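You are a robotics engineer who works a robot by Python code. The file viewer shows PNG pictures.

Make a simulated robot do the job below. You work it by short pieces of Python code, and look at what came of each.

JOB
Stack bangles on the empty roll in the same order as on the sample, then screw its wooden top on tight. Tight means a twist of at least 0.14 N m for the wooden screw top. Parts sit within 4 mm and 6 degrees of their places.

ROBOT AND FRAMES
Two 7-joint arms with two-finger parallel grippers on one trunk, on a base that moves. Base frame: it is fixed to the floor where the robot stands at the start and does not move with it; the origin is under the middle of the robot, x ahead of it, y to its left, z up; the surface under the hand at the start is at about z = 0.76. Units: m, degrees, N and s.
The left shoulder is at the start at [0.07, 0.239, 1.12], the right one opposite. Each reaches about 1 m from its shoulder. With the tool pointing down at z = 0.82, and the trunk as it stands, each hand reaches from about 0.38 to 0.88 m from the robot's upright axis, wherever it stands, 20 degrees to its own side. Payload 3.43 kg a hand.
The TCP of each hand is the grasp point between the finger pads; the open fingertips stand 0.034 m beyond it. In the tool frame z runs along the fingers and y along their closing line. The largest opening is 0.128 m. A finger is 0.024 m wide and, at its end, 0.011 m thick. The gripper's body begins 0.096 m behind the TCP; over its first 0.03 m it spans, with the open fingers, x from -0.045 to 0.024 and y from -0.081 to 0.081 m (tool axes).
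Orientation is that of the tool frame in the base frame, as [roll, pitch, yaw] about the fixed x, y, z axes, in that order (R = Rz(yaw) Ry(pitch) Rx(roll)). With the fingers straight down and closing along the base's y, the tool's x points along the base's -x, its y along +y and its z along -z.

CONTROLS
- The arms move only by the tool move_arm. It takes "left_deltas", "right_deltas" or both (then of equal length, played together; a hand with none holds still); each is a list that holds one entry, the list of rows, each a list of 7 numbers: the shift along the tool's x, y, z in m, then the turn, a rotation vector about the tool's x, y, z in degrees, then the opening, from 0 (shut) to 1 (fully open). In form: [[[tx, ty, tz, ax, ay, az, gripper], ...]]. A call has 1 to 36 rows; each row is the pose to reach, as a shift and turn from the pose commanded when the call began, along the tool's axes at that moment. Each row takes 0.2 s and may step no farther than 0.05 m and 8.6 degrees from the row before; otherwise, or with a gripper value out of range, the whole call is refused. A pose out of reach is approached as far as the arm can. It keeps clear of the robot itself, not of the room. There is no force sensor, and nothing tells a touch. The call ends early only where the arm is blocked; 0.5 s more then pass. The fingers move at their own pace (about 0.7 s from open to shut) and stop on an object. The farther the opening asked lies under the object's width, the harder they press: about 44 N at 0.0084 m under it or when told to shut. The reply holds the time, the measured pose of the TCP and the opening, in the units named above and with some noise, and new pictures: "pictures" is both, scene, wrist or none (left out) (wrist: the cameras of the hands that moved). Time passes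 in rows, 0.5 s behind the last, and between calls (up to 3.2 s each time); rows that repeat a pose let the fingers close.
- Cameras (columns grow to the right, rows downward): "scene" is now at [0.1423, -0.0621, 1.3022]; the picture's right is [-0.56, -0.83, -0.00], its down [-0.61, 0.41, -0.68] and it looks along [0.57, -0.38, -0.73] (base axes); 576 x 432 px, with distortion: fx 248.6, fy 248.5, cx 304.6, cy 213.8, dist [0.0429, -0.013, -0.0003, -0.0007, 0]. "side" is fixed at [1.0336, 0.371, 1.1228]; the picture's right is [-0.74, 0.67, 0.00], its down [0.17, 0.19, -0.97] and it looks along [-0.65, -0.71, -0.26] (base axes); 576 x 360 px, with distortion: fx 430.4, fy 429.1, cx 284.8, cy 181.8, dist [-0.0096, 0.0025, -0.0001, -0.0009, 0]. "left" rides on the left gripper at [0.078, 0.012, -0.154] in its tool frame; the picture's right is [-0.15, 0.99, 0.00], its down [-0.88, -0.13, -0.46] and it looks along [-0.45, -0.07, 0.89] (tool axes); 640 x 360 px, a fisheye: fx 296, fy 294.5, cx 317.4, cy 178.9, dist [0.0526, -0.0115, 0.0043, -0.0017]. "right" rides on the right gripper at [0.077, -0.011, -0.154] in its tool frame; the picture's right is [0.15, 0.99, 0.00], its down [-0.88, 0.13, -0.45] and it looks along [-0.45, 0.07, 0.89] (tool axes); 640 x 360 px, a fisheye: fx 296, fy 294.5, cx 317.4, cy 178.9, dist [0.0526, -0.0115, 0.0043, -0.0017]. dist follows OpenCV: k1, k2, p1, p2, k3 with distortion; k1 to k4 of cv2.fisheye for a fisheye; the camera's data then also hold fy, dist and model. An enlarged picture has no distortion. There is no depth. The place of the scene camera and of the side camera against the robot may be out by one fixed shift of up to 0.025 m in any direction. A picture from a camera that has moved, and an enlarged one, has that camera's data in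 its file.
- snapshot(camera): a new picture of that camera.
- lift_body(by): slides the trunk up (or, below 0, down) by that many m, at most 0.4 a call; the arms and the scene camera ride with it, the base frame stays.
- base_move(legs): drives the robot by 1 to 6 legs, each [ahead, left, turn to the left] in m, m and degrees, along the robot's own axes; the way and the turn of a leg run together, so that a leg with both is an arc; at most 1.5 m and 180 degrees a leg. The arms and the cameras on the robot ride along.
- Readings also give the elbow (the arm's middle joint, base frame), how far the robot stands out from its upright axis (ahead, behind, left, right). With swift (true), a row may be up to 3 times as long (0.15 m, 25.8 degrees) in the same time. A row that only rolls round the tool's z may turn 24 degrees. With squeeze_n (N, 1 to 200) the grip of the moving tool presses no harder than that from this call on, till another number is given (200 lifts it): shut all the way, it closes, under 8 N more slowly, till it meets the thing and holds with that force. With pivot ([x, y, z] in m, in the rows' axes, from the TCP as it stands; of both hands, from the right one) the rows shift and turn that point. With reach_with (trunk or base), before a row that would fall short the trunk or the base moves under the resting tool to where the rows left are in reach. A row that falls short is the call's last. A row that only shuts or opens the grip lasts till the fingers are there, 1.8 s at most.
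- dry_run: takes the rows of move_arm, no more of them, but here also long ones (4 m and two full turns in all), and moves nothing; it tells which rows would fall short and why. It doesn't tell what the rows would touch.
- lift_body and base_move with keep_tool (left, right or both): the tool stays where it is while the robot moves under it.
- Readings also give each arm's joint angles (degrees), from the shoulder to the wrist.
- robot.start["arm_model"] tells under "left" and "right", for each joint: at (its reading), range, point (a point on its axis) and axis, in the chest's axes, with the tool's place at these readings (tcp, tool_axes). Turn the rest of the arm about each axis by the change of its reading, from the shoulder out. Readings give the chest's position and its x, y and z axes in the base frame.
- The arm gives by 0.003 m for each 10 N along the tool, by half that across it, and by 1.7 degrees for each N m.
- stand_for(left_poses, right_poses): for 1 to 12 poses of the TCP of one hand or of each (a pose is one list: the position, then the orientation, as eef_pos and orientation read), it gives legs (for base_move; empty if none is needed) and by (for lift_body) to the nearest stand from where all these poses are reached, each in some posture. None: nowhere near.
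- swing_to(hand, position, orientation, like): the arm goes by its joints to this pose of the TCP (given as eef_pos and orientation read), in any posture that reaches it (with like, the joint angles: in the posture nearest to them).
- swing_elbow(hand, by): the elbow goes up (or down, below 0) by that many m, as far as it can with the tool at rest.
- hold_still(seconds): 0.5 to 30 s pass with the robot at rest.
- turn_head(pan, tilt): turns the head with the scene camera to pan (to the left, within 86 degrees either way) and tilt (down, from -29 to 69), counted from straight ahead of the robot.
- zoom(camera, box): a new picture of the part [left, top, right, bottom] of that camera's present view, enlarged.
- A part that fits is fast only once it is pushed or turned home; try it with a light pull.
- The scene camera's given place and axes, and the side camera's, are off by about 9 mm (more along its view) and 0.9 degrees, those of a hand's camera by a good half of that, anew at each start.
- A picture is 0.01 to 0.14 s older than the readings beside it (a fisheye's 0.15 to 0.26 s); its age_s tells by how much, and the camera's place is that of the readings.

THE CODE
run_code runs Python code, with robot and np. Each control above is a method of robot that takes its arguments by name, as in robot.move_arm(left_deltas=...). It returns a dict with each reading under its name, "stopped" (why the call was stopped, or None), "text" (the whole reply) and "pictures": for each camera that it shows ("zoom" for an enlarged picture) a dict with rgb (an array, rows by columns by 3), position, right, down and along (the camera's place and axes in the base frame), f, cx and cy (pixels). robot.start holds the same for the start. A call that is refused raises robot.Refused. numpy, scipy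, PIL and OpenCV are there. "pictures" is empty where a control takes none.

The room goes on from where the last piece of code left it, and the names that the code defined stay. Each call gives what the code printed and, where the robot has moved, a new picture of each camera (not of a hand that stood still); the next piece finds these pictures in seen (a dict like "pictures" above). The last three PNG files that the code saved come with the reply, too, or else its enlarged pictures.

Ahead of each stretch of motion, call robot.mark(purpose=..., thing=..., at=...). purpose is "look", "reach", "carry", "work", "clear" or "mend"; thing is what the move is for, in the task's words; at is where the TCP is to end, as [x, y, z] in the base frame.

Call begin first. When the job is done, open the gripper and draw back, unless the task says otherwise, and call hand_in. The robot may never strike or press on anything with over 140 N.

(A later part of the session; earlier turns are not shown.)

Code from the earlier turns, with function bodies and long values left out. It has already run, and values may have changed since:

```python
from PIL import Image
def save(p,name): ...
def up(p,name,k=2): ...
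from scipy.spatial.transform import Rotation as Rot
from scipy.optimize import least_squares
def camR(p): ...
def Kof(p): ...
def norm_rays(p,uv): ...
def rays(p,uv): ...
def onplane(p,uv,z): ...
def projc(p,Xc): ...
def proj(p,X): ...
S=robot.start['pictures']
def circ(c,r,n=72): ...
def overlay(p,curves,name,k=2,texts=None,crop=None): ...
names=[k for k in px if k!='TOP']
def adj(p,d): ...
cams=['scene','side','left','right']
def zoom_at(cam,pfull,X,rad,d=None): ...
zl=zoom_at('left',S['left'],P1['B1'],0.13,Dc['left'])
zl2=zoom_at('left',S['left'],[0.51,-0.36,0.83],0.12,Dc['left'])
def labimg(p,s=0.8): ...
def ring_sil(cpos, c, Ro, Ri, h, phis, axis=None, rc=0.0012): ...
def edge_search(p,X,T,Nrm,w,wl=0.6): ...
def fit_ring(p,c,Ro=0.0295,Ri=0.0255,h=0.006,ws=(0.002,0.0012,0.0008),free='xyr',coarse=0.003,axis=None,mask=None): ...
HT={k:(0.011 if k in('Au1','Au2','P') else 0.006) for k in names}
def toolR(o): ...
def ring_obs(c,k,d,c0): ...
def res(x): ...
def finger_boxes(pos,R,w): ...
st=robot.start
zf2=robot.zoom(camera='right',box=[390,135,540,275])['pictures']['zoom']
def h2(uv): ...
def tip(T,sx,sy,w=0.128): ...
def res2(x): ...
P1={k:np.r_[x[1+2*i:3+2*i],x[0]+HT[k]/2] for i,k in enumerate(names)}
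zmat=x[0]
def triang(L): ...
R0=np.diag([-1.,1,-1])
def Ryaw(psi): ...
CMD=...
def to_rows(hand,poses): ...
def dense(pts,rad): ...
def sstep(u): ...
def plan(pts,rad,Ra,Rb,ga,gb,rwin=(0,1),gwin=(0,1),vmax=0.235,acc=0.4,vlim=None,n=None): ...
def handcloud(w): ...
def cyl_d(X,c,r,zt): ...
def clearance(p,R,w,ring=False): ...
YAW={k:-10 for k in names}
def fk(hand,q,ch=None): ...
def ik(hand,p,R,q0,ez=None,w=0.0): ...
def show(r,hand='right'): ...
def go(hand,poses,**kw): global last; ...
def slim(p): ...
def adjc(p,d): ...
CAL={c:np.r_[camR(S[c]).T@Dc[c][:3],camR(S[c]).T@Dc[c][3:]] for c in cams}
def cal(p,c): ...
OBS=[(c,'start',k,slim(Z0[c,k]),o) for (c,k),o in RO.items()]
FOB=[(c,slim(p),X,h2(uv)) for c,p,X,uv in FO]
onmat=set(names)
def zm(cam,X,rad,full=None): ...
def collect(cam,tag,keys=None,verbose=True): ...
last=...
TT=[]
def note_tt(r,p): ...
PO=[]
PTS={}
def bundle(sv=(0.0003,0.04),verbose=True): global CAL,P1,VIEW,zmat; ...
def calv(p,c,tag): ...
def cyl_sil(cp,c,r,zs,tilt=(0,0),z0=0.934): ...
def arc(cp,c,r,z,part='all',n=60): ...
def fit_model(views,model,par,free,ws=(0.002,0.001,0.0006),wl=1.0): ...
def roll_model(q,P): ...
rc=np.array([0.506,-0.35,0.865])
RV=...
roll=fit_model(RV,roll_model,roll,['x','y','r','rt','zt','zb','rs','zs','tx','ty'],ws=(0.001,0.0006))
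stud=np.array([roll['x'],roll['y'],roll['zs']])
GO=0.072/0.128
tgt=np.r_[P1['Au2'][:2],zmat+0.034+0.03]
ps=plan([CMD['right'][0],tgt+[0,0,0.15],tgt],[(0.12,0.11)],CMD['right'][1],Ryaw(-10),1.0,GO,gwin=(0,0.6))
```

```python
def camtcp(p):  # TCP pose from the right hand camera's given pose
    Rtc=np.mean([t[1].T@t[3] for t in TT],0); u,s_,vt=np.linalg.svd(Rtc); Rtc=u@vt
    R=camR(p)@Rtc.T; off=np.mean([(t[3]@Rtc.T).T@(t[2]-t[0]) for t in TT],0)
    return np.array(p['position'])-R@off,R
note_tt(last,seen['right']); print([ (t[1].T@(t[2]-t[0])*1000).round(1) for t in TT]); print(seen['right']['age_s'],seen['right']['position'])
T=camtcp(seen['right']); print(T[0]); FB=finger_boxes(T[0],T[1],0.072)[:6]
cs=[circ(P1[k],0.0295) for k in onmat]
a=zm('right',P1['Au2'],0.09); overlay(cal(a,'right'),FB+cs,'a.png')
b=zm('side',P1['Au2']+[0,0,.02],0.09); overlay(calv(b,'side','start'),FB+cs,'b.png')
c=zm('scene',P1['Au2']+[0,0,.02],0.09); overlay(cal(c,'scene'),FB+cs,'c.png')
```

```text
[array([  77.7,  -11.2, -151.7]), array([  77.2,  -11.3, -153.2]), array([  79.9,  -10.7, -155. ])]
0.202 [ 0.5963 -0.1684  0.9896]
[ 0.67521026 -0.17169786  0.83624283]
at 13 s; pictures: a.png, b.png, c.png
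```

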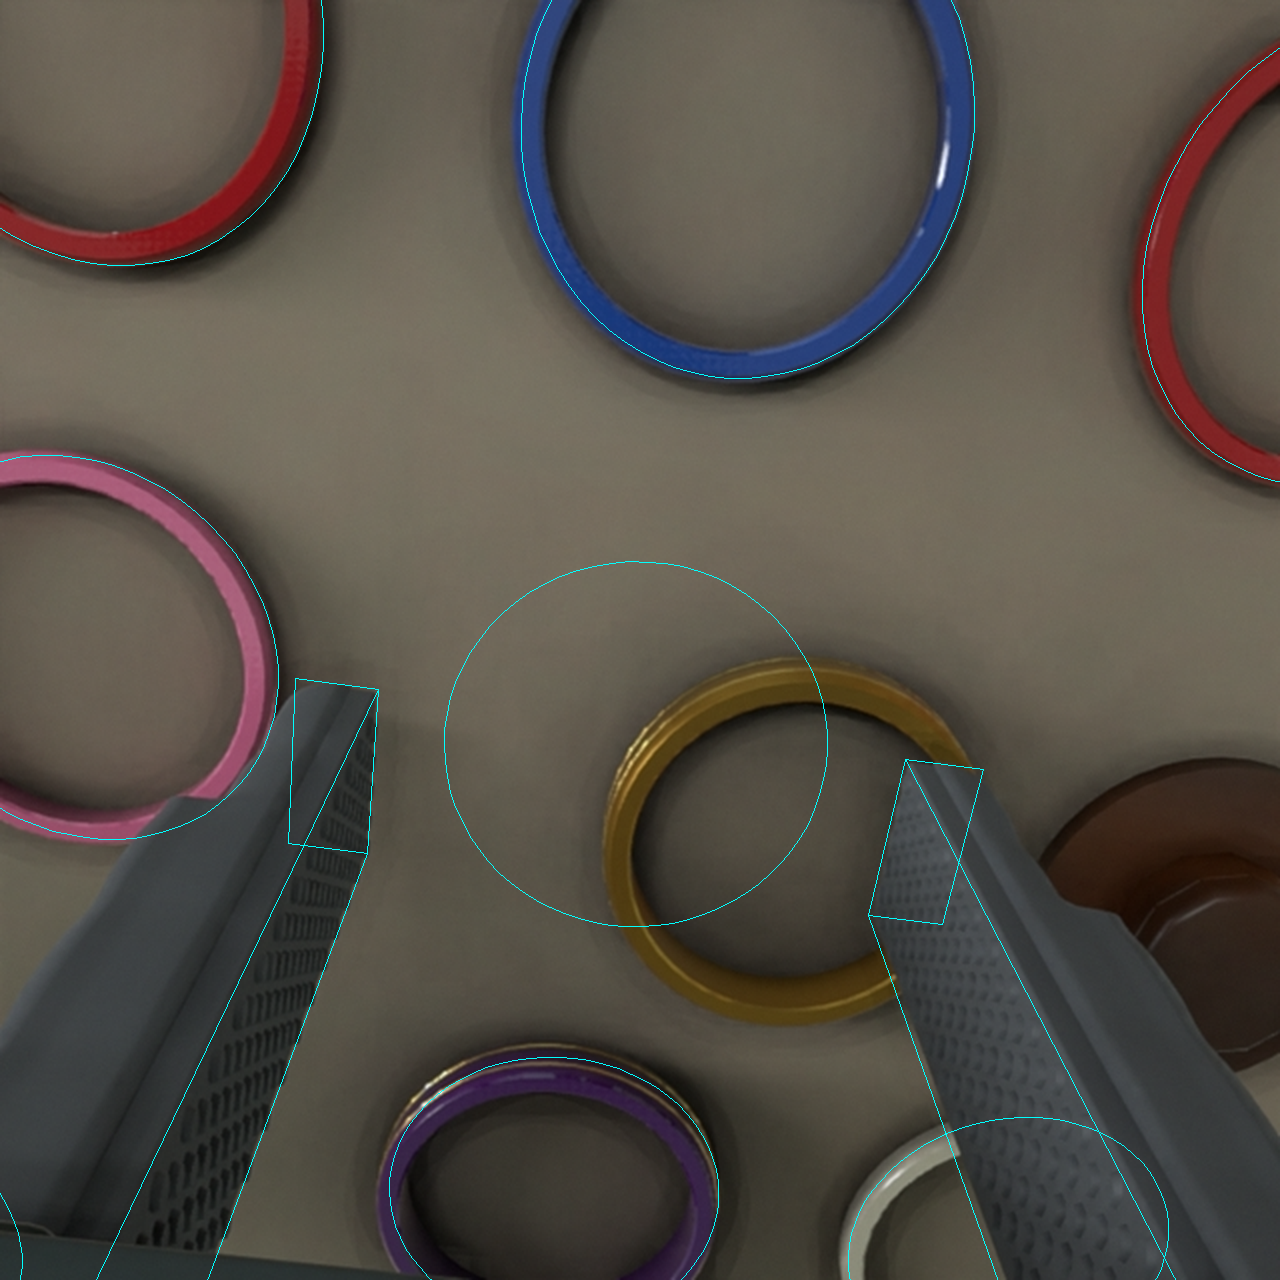

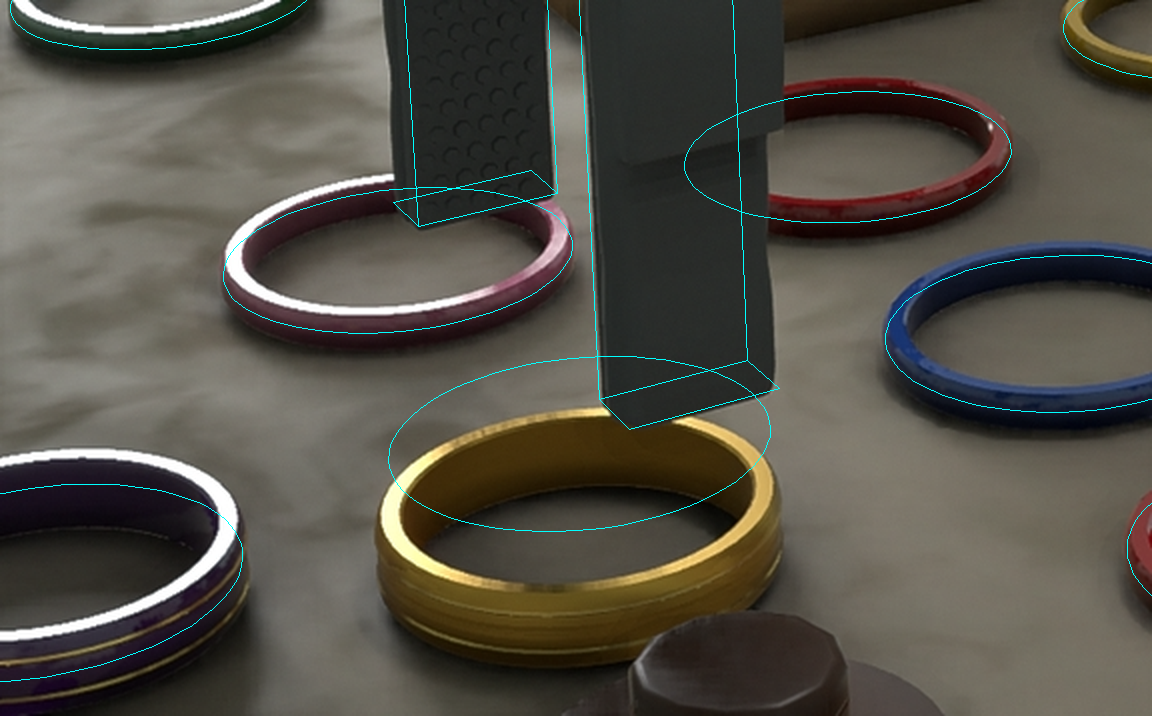

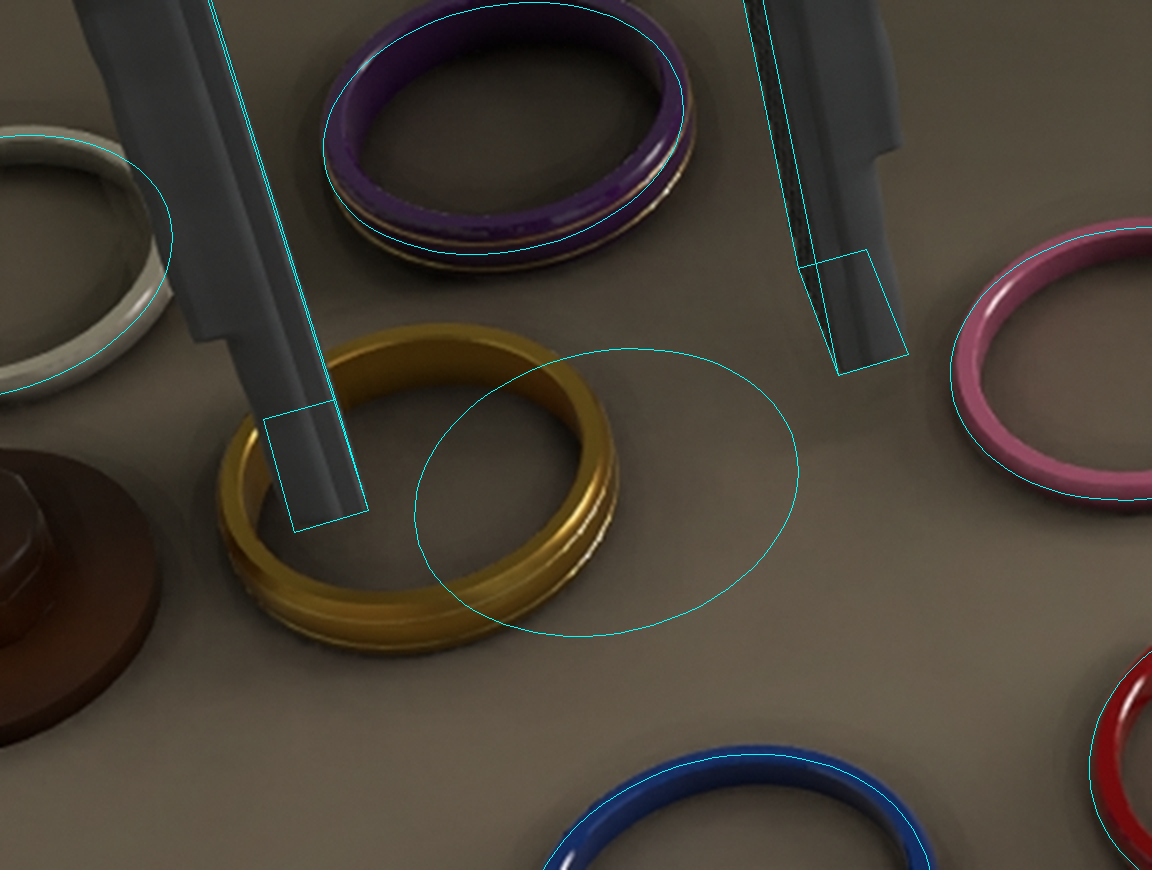

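```python
g=onplane(cal(a,'right'),[h2((797,842))],zmat+0.0055)[0]
for q in (cal(a,'right'),calv(b,'side','start'),cal(c,'scene')):
    r=fit_ring(q,g,h=0.011,free='xyr',coarse=0.004); print(r['c'].round(4),r['Ro'],r['Ri'],r['n'])
# the old sightings of this bangle stay as a separate landmark
names.append('Au2n'); HT['Au2n']=0.011; P1['Au2n']=r['c']; onmat.discard('Au2'); onmat.add('Au2n')
print(collect('right','h1')); print(collect('scene','h1'));print(collect('side','start',keys=['Au2n']))
bundle(sv=(0.0007,0.08))
def top_model(q,P):
    cp=np.array(q['position']); c=[P['x'],P['y']]
    F=[arc(cp,c,P['r'],P['zd'],'far'),arc(cp,c,P['r'],zmat+0.0003,'near'),arc(cp,c,P['r'],P['zd'],'near'),cyl_sil(cp,c,P['rk'],np.linspace(P['zd']+.003,P['zk']-.003,10)),arc(cp,c,P['rk']-0.0008,P['zk'],'far')]
    return [np.concatenate(t) for t in zip(*F)]
tc=np.array([0.709,-0.078,0.782])
TV=[calv(zm('side',tc,0.045),'side','start'),calv(zm('scene',tc,0.045),'scene','h1'),calv(zm('right',tc,0.045),'right','h1'),calv(zl,'left','start')]
top=fit_model(TV,top_model,dict(x=0.709,y=-0.0785,r=0.0275,zd=0.777,rk=0.014,zk=0.792),['x','y','r','zd','rk','zk'],ws=(0.003,0.002,0.001,0.0006)); print({k:round(float(v),4) for k,v in top.items()})
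for n,q in zip('abc',TV): overlay(q,[X[None] for X in top_model(q,top)[0]],n+'.png')
print(P1['Au2n'])
```

```text
[ 0.6928 -0.1469  0.7775] 0.029914693038345933 0.025608433424333398 165
[ 0.693  -0.1461  0.7775] 0.03014239851361174 0.024736300308718102 132
[ 0.6929 -0.1467  0.7775] 0.029635389146349368 0.025549727691240507 168
right Au2n [ 0.1 -0.1  0. ] [29.89 25.67] 136
right G2 [-0.5 -1.5  0. ] [30.02 25.71] 128
right G3 [-0.7 -1.2  0. ] [29.93 25.7 ] 134
right K [-0.4 -0.9  0. ] [29.89 25.71] 164
right R1 [-0. -1.  0.] [29.48 25.66] 164
right W2 [-0.5 -2.4  0. ] [30.07 25.6 ] 127
6
scene Au1 [-0.4 -0.8  0. ] [29.73 25.55] 168
scene Au2n [-0.2 -0.   0. ] [29.76 25.48] 151
scene B1 [-0.5 -0.7  0. ] [29.55 25.6 ] 161
scene G1 [-0.7 -0.7  0. ] [29.65 25.5 ] 154
scene G2 [-0.7 -0.6  0. ] [29.67 25.5 ] 158
scene G4 [-0.4 -0.7  0. ] [29.48 25.69] 144
scene K [-0.6 -0.7  0. ] [29.68 25.53] 185
scene R1 [-0.7 -0.8  0. ] [29.56 25.59] 176
scene R2 [-0.2 -1.   0. ] [29.25 26.01] 143
scene R3 [-0.5 -0.7  0. ] [29.66 25.5 ] 140
scene R4 [-0.4 -0.9  0. ] [29.49 25.73] 139
scene R5 [-0.5 -0.6  0. ] [29.76 25.52] 150
scene W1 [-0.7 -0.8  0. ] [29.75 25.48] 148
scene W2 [-0.6 -0.8  0. ] [29.73 25.56] 136
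scene Y1 [-0.5 -0.7  0. ] [29.63 25.62] 178
scene Y2 [-0.4 -0.8  0. ] [29.75 25.59] 173
16
0
zmat 0.7721 +- [0.0009 0.0008 0.0007]
scene [-9.4 16.5 11.9] [ 0.02 -0.07 -1.29] sd [1.1 0.7 0.8]
side [17.6 18.4  5.1] [-0.05 -0.26  0.3 ] sd [1.6 1.4 1.8]
left [-0.2 -0.7  8.1] [-0.19  0.52 -0.23] sd [1.1 1.1 1.1]
right [-2.5  5.4 -3. ] [0.53 0.42 0.51] sd [0.4 0.4 0.7]
('left', 'aside') 12 rms 0.44 [-0.61 -0.29  0.45] [0.044 0.031 0.055]
('left', 'start') 19 rms 0.91 [ 0.6   0.27 -0.29] [-0.059 -0.014 -0.077]
('right', 'h1') 6 rms 0.19 [ 0.1   0.17 -0.05] [ 0.025  0.152 -0.034]
('right', 'lifted') 17 rms 0.24 [ 0.21 -0.4   0.49] [0.07  0.013 0.041]
('right', 'start') 15 rms 0.45 [-0.16 -0.07 -0.75] [-0.036 -0.07  -0.019]
('right', 'swing') 16 rms 1.11 [-0.62  0.02  0.1 ] [-0.012 -0.031  0.017]
('scene', 'h1') 16 rms 0.4 [-0.18  0.12 -0.13] [ 0.008 -0.028  0.009]
('scene', 'lifted') 21 rms 0.33 [-0.14  0.07 -0.1 ] [ 0.008 -0.026  0.002]
('scene', 'start') 21 rms 0.74 [-0.11 -0.25 -0.06] [-0.006 -0.021  0.012]
('side', 'start') 9 rms 1.04 [-0.1   0.1  -0.02] [-0.035 -0.029 -0.011]
{'x': 0.7108, 'y': -0.0789, 'r': 0.0291, 'zd': 0.7764, 'rk': 0.0149, 'zk': 0.7913, 'med': 0.1365, 'n': 336.0}
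[ 0.69298225 -0.14610239  0.77755185]
at 13 s; pictures: a.png, b.png, c.png
```

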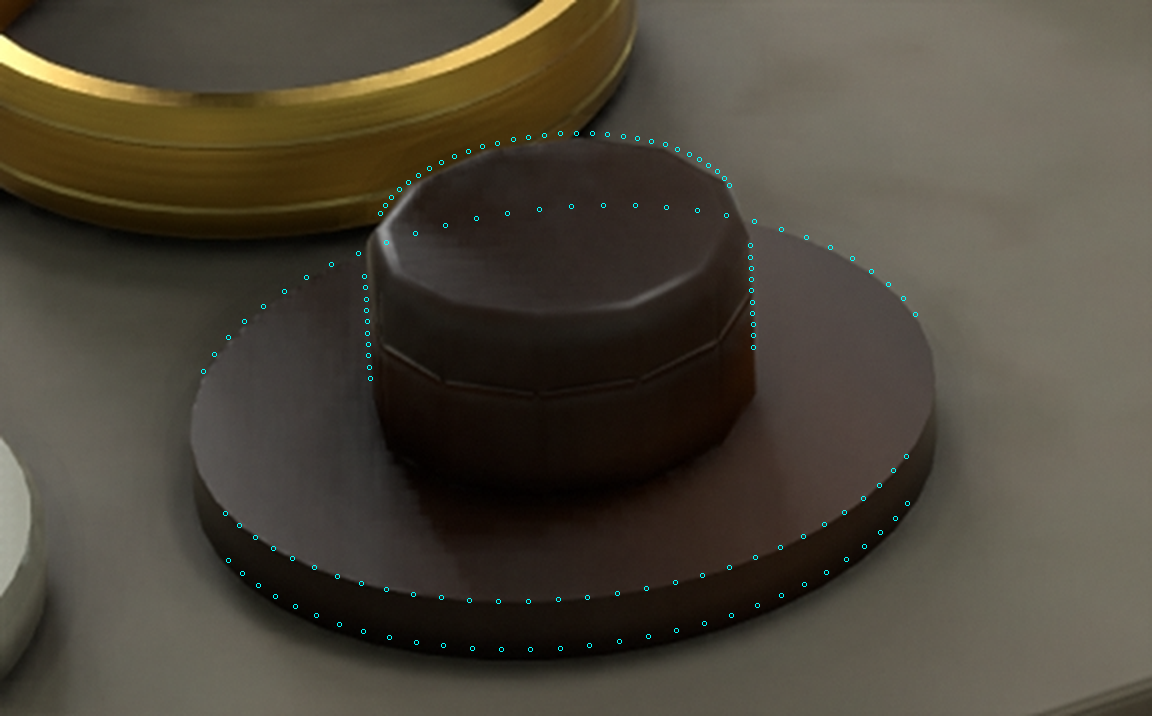

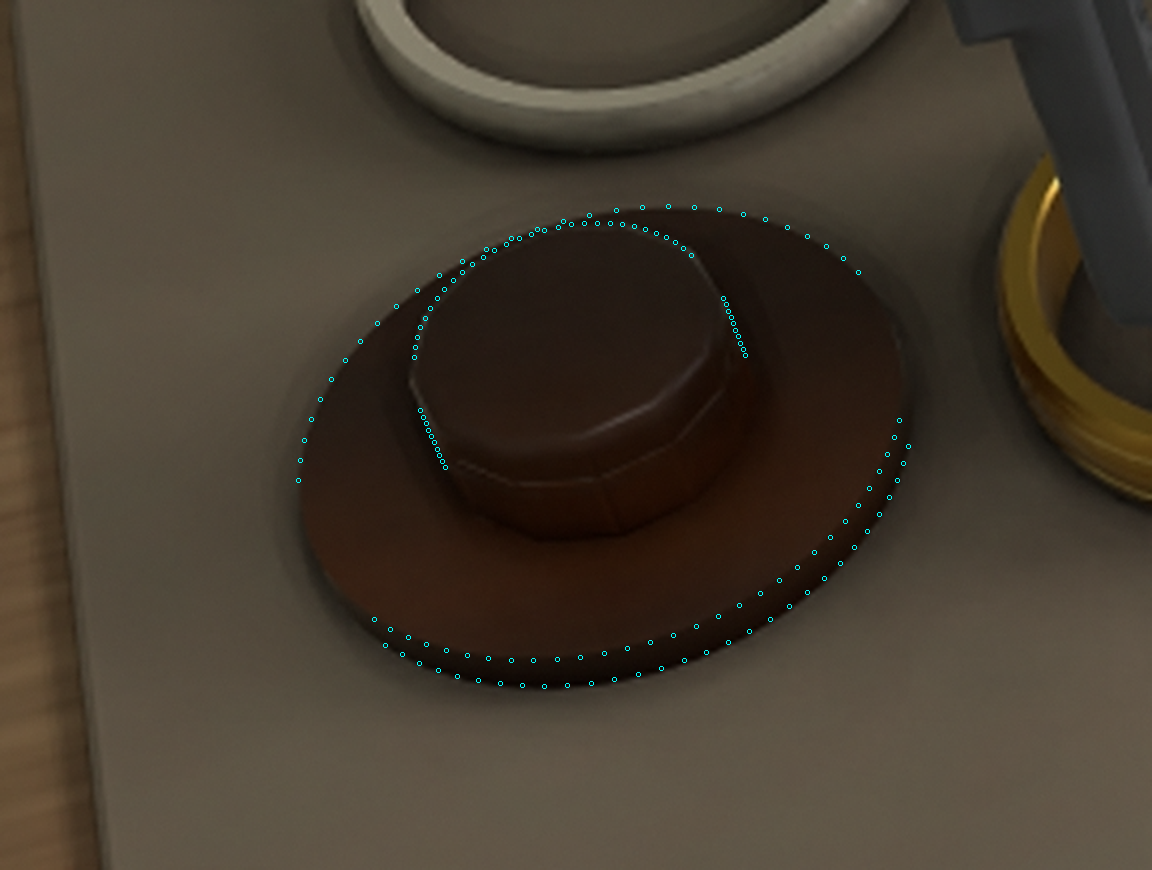

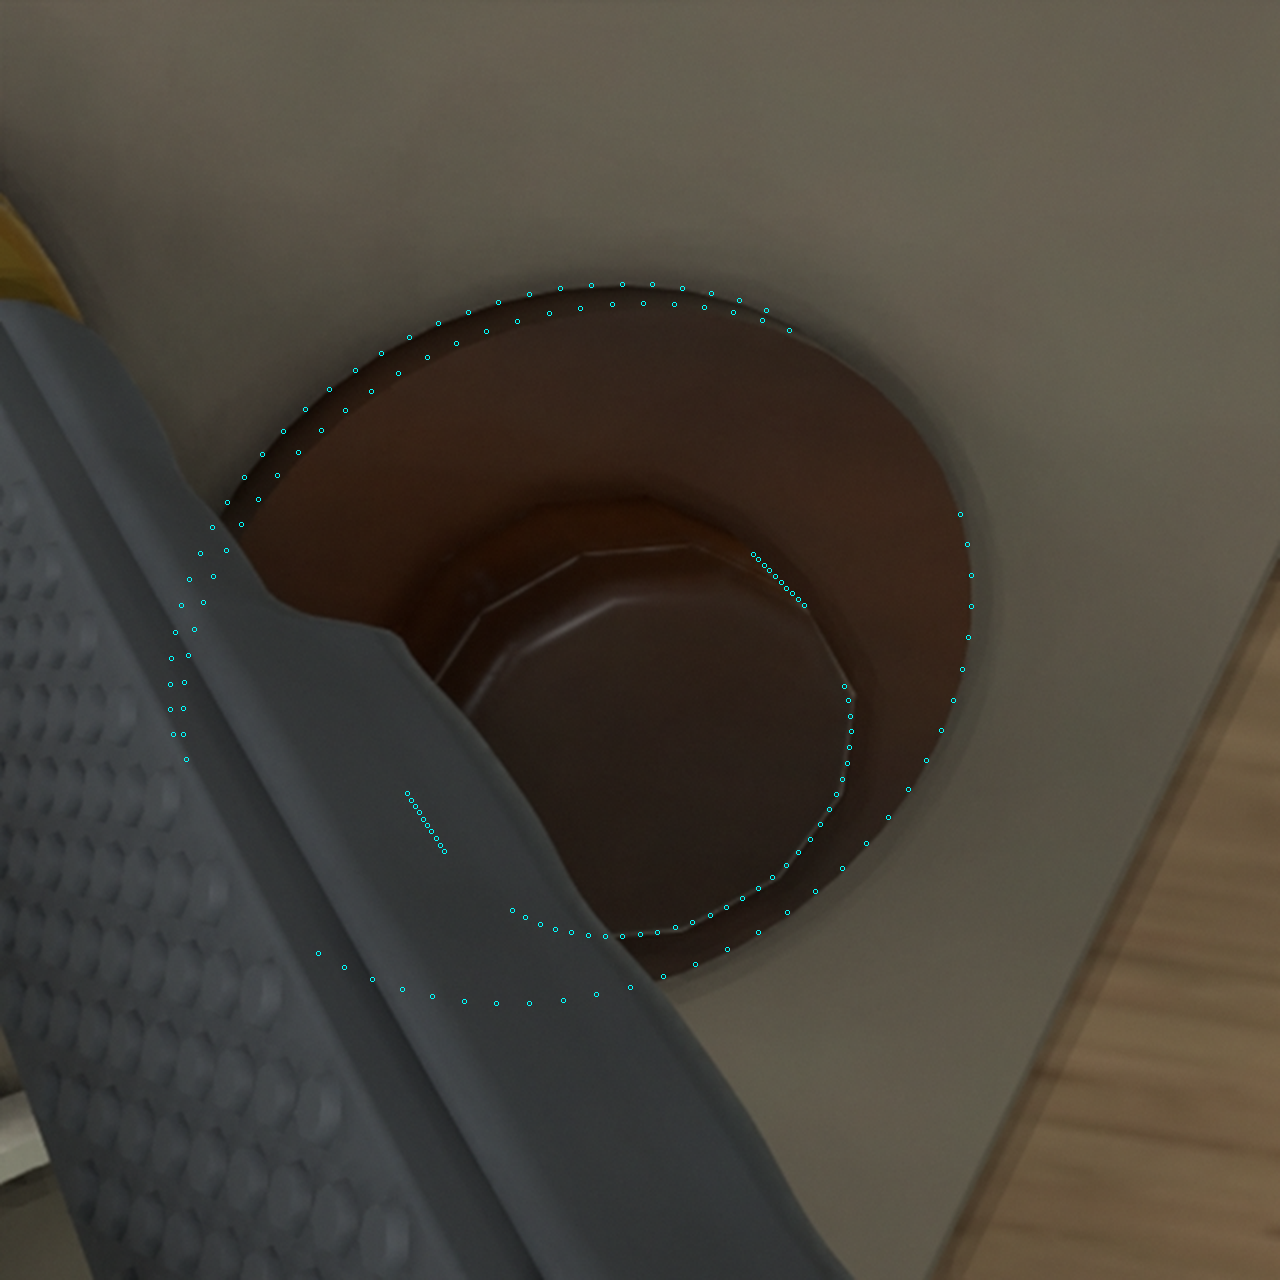

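```python
topc=np.array([top['x'],top['y']])
def fing_clear(k,psi,w=0.072,c=None):
    c=P1[k][:2] if c is None else c; R=Ryaw(psi); g=np.array([[x,sg*y,0] for x in np.linspace(-.012,.012,7) for y in (w/2,w/2+.0055,w/2+.011) for sg in (1,-1)])
    X=(g@R.T)[:,:2]+c; d={o:np.linalg.norm(X-P1[o][:2],axis=1).min()-0.0297 for o in onmat if o!=k}
    if k!='TOP': d['TOP']=np.linalg.norm(X-topc,axis=1).min()-0.0292
    o=min(d,key=d.get); return round(d[o]*1000,1),o
for psi in range(-100,81,10): print(psi,fing_clear('Au2n',psi),end='; ')
print()
for k in sorted(onmat): print(k,YAW.get(k),fing_clear(k,YAW.get(k,-10)))
```

```text
-100 (np.float64(1.9), 'P'); -90 (np.float64(6.5), 'P'); -80 (np.float64(13.2), 'P'); -70 (np.float64(15.4), 'W1'); -60 (np.float64(8.2), 'TOP'); -50 (np.float64(0.5), 'TOP'); -40 (np.float64(-5.5), 'TOP'); -30 (np.float64(-8.2), 'TOP'); -20 (np.float64(-6.9), 'TOP'); -10 (np.float64(-6.9), 'TOP'); 0 (np.float64(-8.2), 'TOP'); 10 (np.float64(-5.7), 'TOP'); 20 (np.float64(0.3), 'TOP'); 30 (np.float64(3.6), 'P'); 40 (np.float64(0.7), 'P'); 50 (np.float64(1.5), 'P'); 60 (np.float64(2.0), 'P'); 70 (np.float64(0.6), 'P'); 80 (np.float64(1.9), 'P'); 
Au1 -10 (np.float64(8.2), 'G4')
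Au2n None (np.float64(-6.9), 'TOP')
B1 -10 (np.float64(8.1), 'R2')
B2 -10 (np.float64(50.4), 'W3')
G1 -10 (np.float64(14.1), 'G2')
G2 -10 (np.float64(14.1), 'G1')
G3 15 (np.float64(29.4), 'R3')
G4 -10 (np.float64(8.2), 'Au1')
K -10 (np.float64(36.1), 'Au2n')
P -10 (np.float64(8.1), 'W1')
R1 -10 (np.float64(8.2), 'B1')
R2 -20 (np.float64(7.2), 'B1')
R3 -55 (np.float64(21.3), 'R4')
R4 10 (np.float64(7.6), 'R5')
R5 -10 (np.float64(8.2), 'R4')
R6 -10 (np.float64(8.3), 'Y2')
W1 -10 (np.float64(8.1), 'P')
W2 -40 (np.float64(50.4), 'G2')
W3 92 (np.float64(6.7), 'B2')
W4 -10 (np.float64(8.3), 'R5')
Y1 -45 (np.float64(23.7), 'R2')
Y2 -10 (np.float64(8.3), 'R6')
at 13 s; pictures: none, as the robot has not moved
```

```python
tgt=np.r_[P1['Au2n'][:2],zmat+0.034+0.002]; cur=CMD['right'][0]
ps=plan([cur,np.r_[tgt[:2],cur[2]+0.002],tgt],[(0.012,0.008)],CMD['right'][1],Ryaw(-72),GO,GO,rwin=(-0.1,0.68),vmax=0.06)
for p,R,g in ps: print(p.round(4),Rot.from_matrix(R@R0).as_rotvec(degrees=True)[2].round(1))
```

```text
[ 0.6793 -0.1668  0.8363] -19.6
[ 0.6816 -0.1632  0.8366] -27.2
[ 0.6837 -0.1601  0.8368] -34.8
[ 0.6857 -0.1571  0.8371] -42.4
[ 0.6877 -0.1541  0.8372] -50.0
[ 0.6899 -0.1508  0.8368] -57.7
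[ 0.6921 -0.1474  0.8346] -65.3
[ 0.693  -0.1461  0.8267] -72.0
[ 0.693  -0.1461  0.8156] -72.0
[ 0.693  -0.1461  0.8081] -72.0
at 13 s; pictures: none, as the robot has not moved
```

```python
ps=plan([cur,np.r_[tgt[:2],cur[2]+0.002],tgt],[(0.012,0.008)],CMD['right'][1],Ryaw(-72),GO,GO,rwin=(0,0.66),vmax=0.06)
robot.mark(purpose='reach',thing='gold bangle',at=tgt.round(4).tolist())
r=go('right',ps)
def handview():
    p=robot.snapshot(camera='right')['pictures']['right']; return p
p=handview(); note_tt(last,p); T=camtcp(p); print(T[0]); FB=finger_boxes(T[0],T[1],0.072)[:6]
cs=[circ(P1[k],0.0295) for k in onmat]
a=zm('right',P1['Au2n'],0.06); overlay(cal(a,'right'),FB+cs,'a.png')
b=zm('side',P1['Au2n']+[0,0,.01],0.06); overlay(calv(b,'side','start'),FB+cs,'b.png')
c=zm('scene',P1['Au2n']+[0,0,.01],0.06); overlay(cal(c,'scene'),FB+cs,'c.png')
```

```text
t 15.5 stop None pos [0.6937, -0.1458, 0.8069] ori [-179.6, 0.0, 108.0] w 0.0718
   q [66.5, 23.2, -75.4, 74.5, 68.1, -88.9, 120.8] elbow [0.4479, -0.379, 1.0673] chest [0.0059, 0.0012, 1.2199]
   err mm [ 0.7  0.3 -1.2] deg [-0.12  0.38  0.  ]
[ 0.69308018 -0.14684883  0.8072976 ]
at 16 s; pictures: scene, right, side, a.png, b.png, c.png
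```

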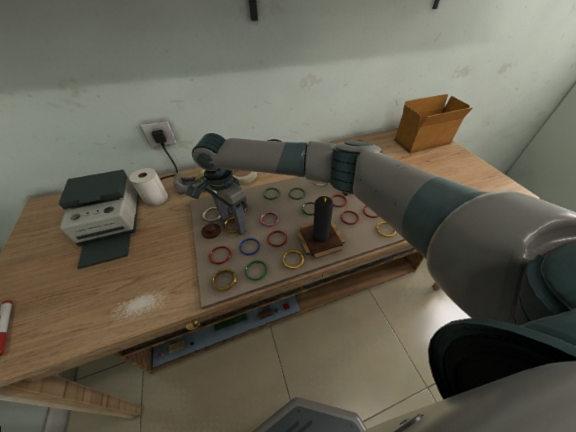

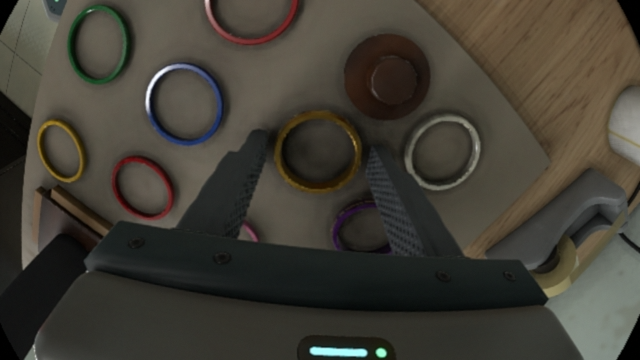

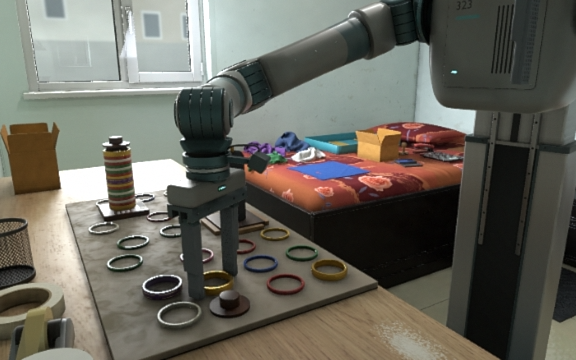

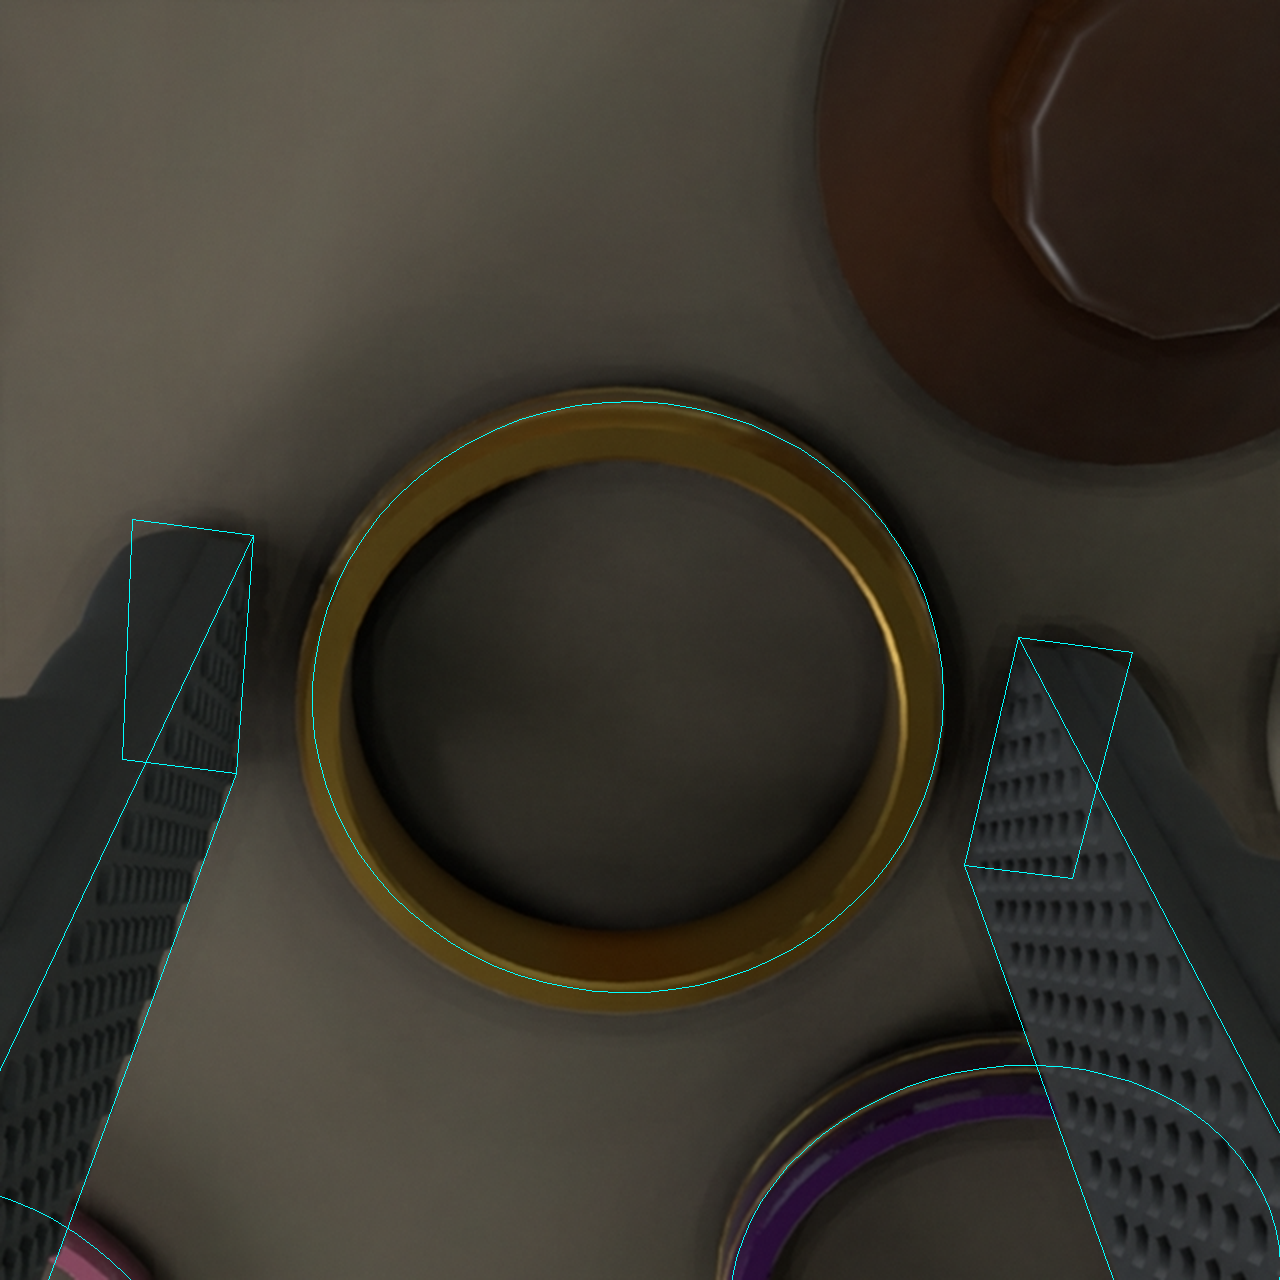

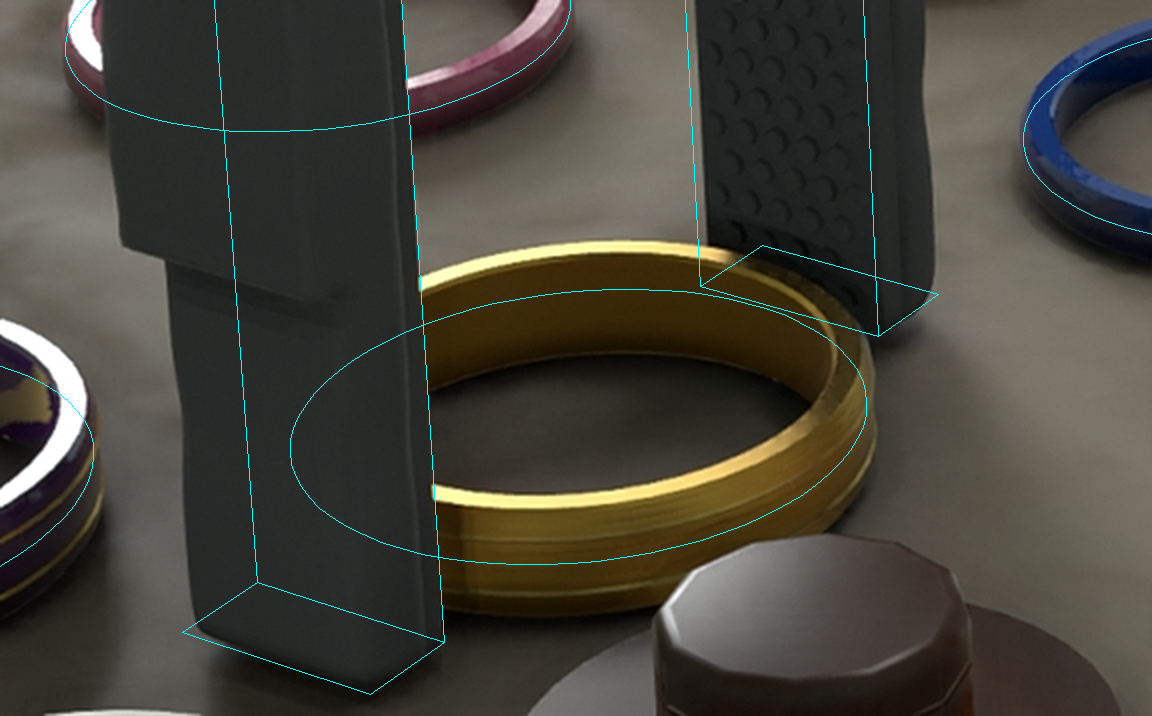

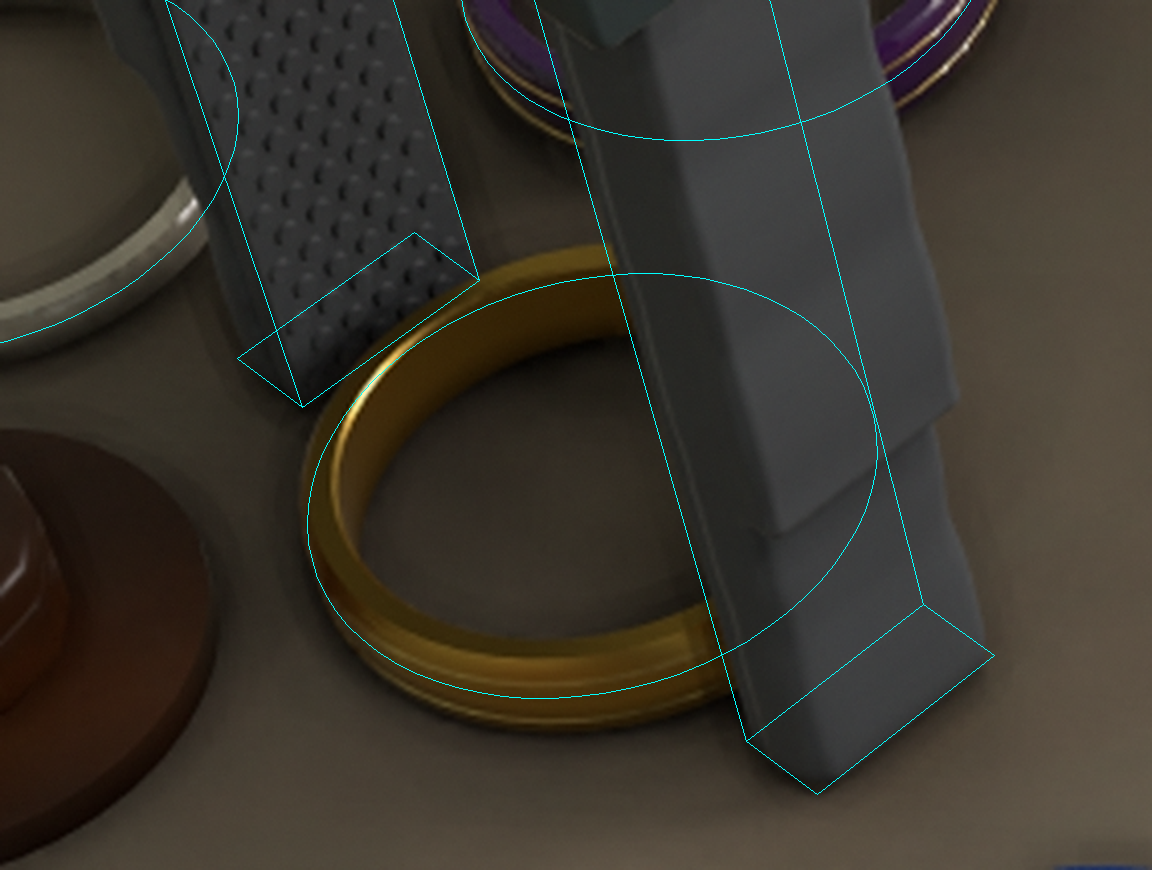

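```python
print(collect('right','g1')); bundle(sv=(0.0007,0.08))
robot.mark(purpose='reach',thing='gold bangle',at=tgt.round(4).tolist())
r=go('right',[(CMD['right'][0],CMD['right'][1],0.0)],squeeze_n=10); print(r['text'])
```

```text
right Au2n [-0.9 -0.1  0. ] [29.51 25.36] 156
right B1 [ 0.7 -0.3  0. ] [29.25 25.38] 123
right G4 [ 1.4 -0.8  0. ] [29.47 25.31] 132
right R2 [0.9 0.7 0. ] [29.38 25.32] 174
right W1 [-1.9 -0.3  0. ] [29.42 25.26] 197
right Y1 [2.  0.3 0. ] [29.52 25.26] 184
6
zmat 0.772 +- [0.0008 0.0007 0.0006]
scene [-9.2 16.6 11.8] [ 0.02 -0.09 -1.3 ] sd [1.1 0.7 0.8]
side [17.8 18.4  5.3] [-0.05 -0.27  0.29] sd [1.5 1.3 1.6]
left [-0.3 -1.   7.9] [-0.19  0.53 -0.24] sd [1. 1. 1.]
right [-2.4  5.4 -3.3] [0.54 0.41 0.52] sd [0.4 0.4 0.7]
('left', 'aside') 12 rms 0.44 [-0.62 -0.32  0.45] [0.046 0.029 0.055]
('left', 'start') 19 rms 0.96 [ 0.6   0.28 -0.29] [-0.061 -0.012 -0.078]
('right', 'g1') 6 rms 0.51 [ 0.35  0.34 -2.29] [-0.015 -0.011  0.154]
('right', 'h1') 6 rms 0.44 [ 0.1  -0.03  0.19] [ 0.049  0.146 -0.07 ]
('right', 'lifted') 17 rms 0.23 [ 0.17 -0.47  0.64] [0.072 0.02  0.022]
('right', 'start') 15 rms 0.44 [-0.23 -0.15 -0.6 ] [-0.033 -0.062 -0.037]
('right', 'swing') 16 rms 1.13 [-0.72 -0.14  0.29] [-0.009 -0.019 -0.002]
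('scene', 'h1') 16 rms 0.46 [-0.16  0.13 -0.11] [ 0.006 -0.023  0.009]
('scene', 'lifted') 21 rms 0.33 [-0.11  0.08 -0.1 ] [ 0.007 -0.022  0.004]
('scene', 'start') 21 rms 0.74 [-0.08 -0.23 -0.06] [-0.006 -0.017  0.014]
('side', 'start') 9 rms 1.03 [-0.07  0.1  -0.02] [-0.035 -0.026 -0.01 ]
t 17.4 stop None pos [0.6934, -0.1453, 0.8069] ori [-180.0, 0.2, 108.0] w 0.0591
   q [66.4, 23.3, -75.4, 75.0, 67.6, -88.8, 121.2] elbow [0.4445, -0.379, 1.064] chest [0.0058, 0.0013, 1.2199]
   err mm [ 0.4  0.8 -1.2] deg [-0.19 -0.06  0.  ]
clock: 17.4
left_eef_pos: [0.5214, 0.2753, 1.1211]
left_orientation: [-179.8, 0.3, -179.9]
left_grip_width: 0.1281
left_joint angles: [104.0, 52.7, -85.4, 116.1, 104.4, -99.9, 65.1]
left_elbow: [0.3464, 0.5629, 1.2912]
right_eef_pos: [0.6934, -0.1453, 0.8069]
right_orientation: [-180.0, 0.2, 108.0]
right_grip_width: 0.0591
right_joint angles: [66.4, 23.3, -75.4, 75.0, 67.6, -88.8, 121.2]
right_elbow: [0.4445, -0.379, 1.064]
right joints allow a turn about the tool's z of: [80.0, -290.0]
trunk travel left (down, up): [-0.7, 0.24]
robot x, y, heading: [-0.0019, -0.0027, 0.1]
stands out: [0.762, 0.299, 0.634, 0.462]
chest position: [0.0058, 0.0013, 1.2199]
chest axes: [[1.0, 0.0, -0.0043], [0.0, 1.0, -0.0008], [0.0043, 0.0008, 1.0]]
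head pan, tilt: [-33.8, 46.8]
at 17 s; pictures: scene, right, side, 302_zoom.png, 303_zoom.png, 304_zoom.png
```

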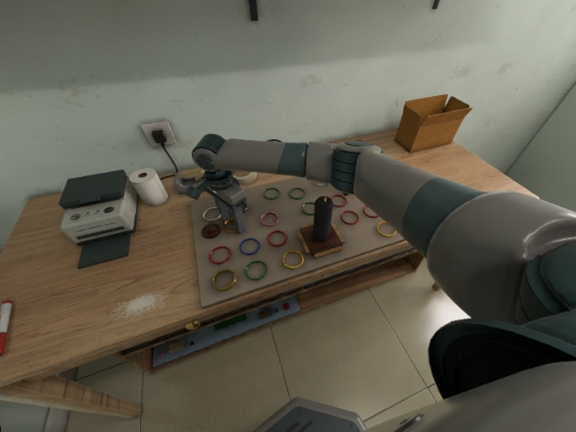

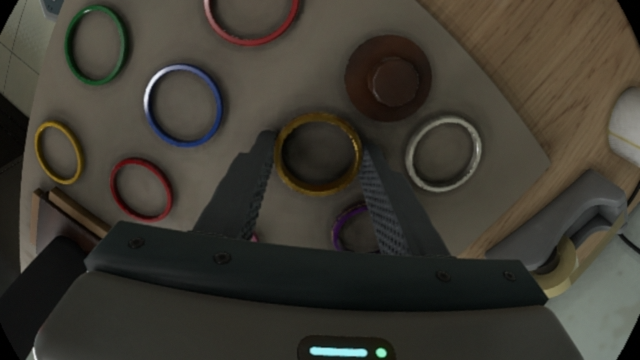

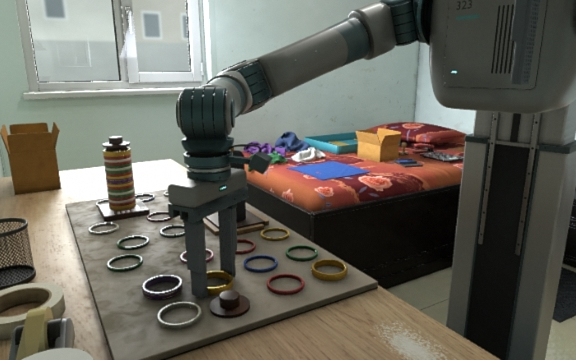

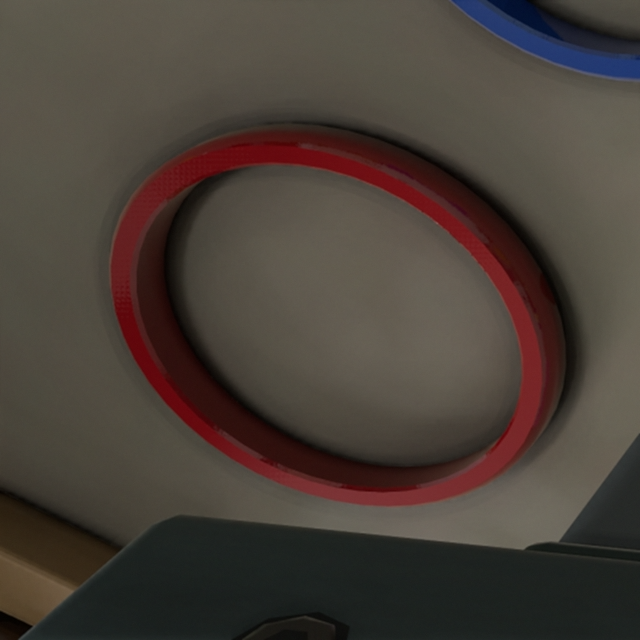

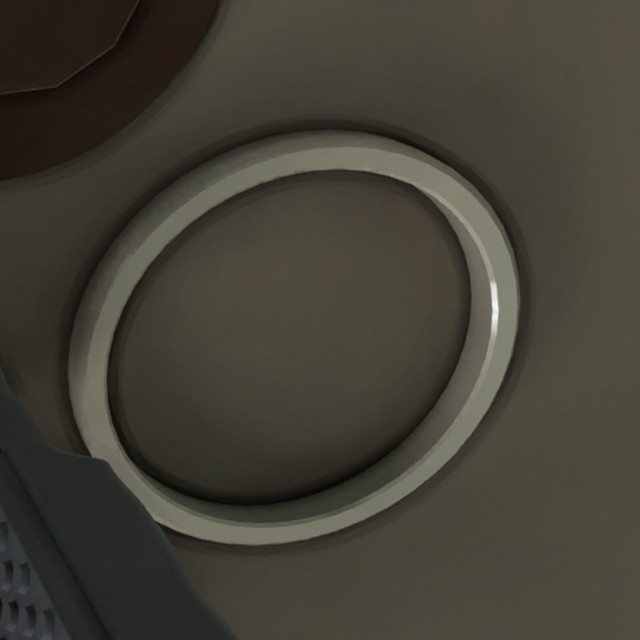

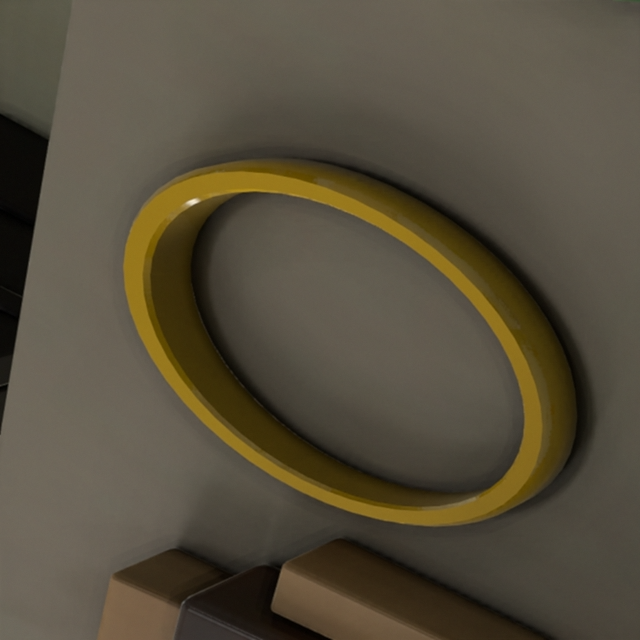

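```python
OBS=[o for o in OBS if o[1] not in('g1','h1') or o[0]!='right']
onmat.discard('Au2n')
print(collect('right','g2')); bundle(sv=(0.0007,0.08))
p=handview(); note_tt(last,p); print([ (t[1].T@(t[2]-t[0])*1000).round(1) for t in TT])
print('cmd',CMD['right'][0],'camtcp',camtcp(p)[0])
def toolcam(p):
    # the right camera's picture, with its (calibrated) pose given in the tool frame
    q=dict(p); Rtc=RTC@Rot.from_rotvec(CAL['right'][3:6]).as_matrix(); q['position']=OFFC+RTC@CAL['right'][:3]; q['right'],q['down'],q['along']=Rtc.T; return q
RTC=np.mean([t[1].T@t[3] for t in TT],0); u_,s_,vt_=np.linalg.svd(RTC); RTC=u_@vt_
print(RTC.T.round(4), np.mean([(t[3]@RTC.T).T@(t[2]-t[0]) for t in TT],0))
```

```text
right G4 [0.3 0.  0. ] [29.81 25.59] 162
right R2 [0.1 0.1 0. ] [29.73 25.56] 183
right W1 [ 0.1 -0.2  0. ] [29.82 25.57] 206
right Y1 [0.2 0.2 0. ] [29.84 25.49] 182
4
zmat 0.7721 +- [0.0008 0.0008 0.0006]
scene [-9.4 16.6 11.9] [ 0.03 -0.08 -1.29] sd [1.1 0.7 0.8]
side [17.6 18.4  5. ] [-0.05 -0.26  0.3 ] sd [1.6 1.3 1.7]
left [-0.2 -0.8  8. ] [-0.19  0.52 -0.23] sd [1.  1.1 1.1]
right [-2.3  5.3 -3.1] [0.52 0.39 0.51] sd [0.4 0.4 0.7]
('left', 'aside') 12 rms 0.44 [-0.6  -0.3   0.44] [0.045 0.031 0.055]
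('left', 'start') 19 rms 0.9 [ 0.59  0.27 -0.28] [-0.06  -0.013 -0.077]
('right', 'g2') 4 rms 0.27 [ 0.19  0.07 -0.28] [ 0.017  0.013 -0.027]
('right', 'lifted') 17 rms 0.24 [ 0.22 -0.4   0.54] [0.081 0.037 0.039]
('right', 'start') 15 rms 0.43 [-0.19 -0.09 -0.69] [-0.028 -0.044 -0.02 ]
('right', 'swing') 16 rms 1.14 [-0.66 -0.02  0.19] [-0.008 -0.004  0.014]
('scene', 'h1') 16 rms 0.44 [-0.16  0.12 -0.12] [ 0.007 -0.028  0.011]
('scene', 'lifted') 21 rms 0.32 [-0.14  0.07 -0.11] [ 0.008 -0.026  0.002]
('scene', 'start') 21 rms 0.75 [-0.11 -0.25 -0.06] [-0.006 -0.021  0.012]
('side', 'start') 9 rms 1.04 [-0.09  0.09 -0.02] [-0.034 -0.028 -0.011]
[array([  77.7,  -11.2, -151.7]), array([  77.2,  -11.3, -153.2]), array([  79.9,  -10.7, -155. ]), array([  77. ,  -12.3, -153.9]), array([  77.8,  -12.7, -153.8])]
cmd [ 0.69298225 -0.14610239  0.80805185] camtcp [ 0.69256602 -0.14570359  0.80716105]
[[ 1.455e-01  9.894e-01  1.000e-04]
 [-8.808e-01  1.296e-01 -4.553e-01]
 [-4.505e-01  6.620e-02  8.903e-01]] [ 0.07792892 -0.01163092 -0.15353609]
at 17 s; pictures: 311_zoom.png, 312_zoom.png, 313_zoom.png
```

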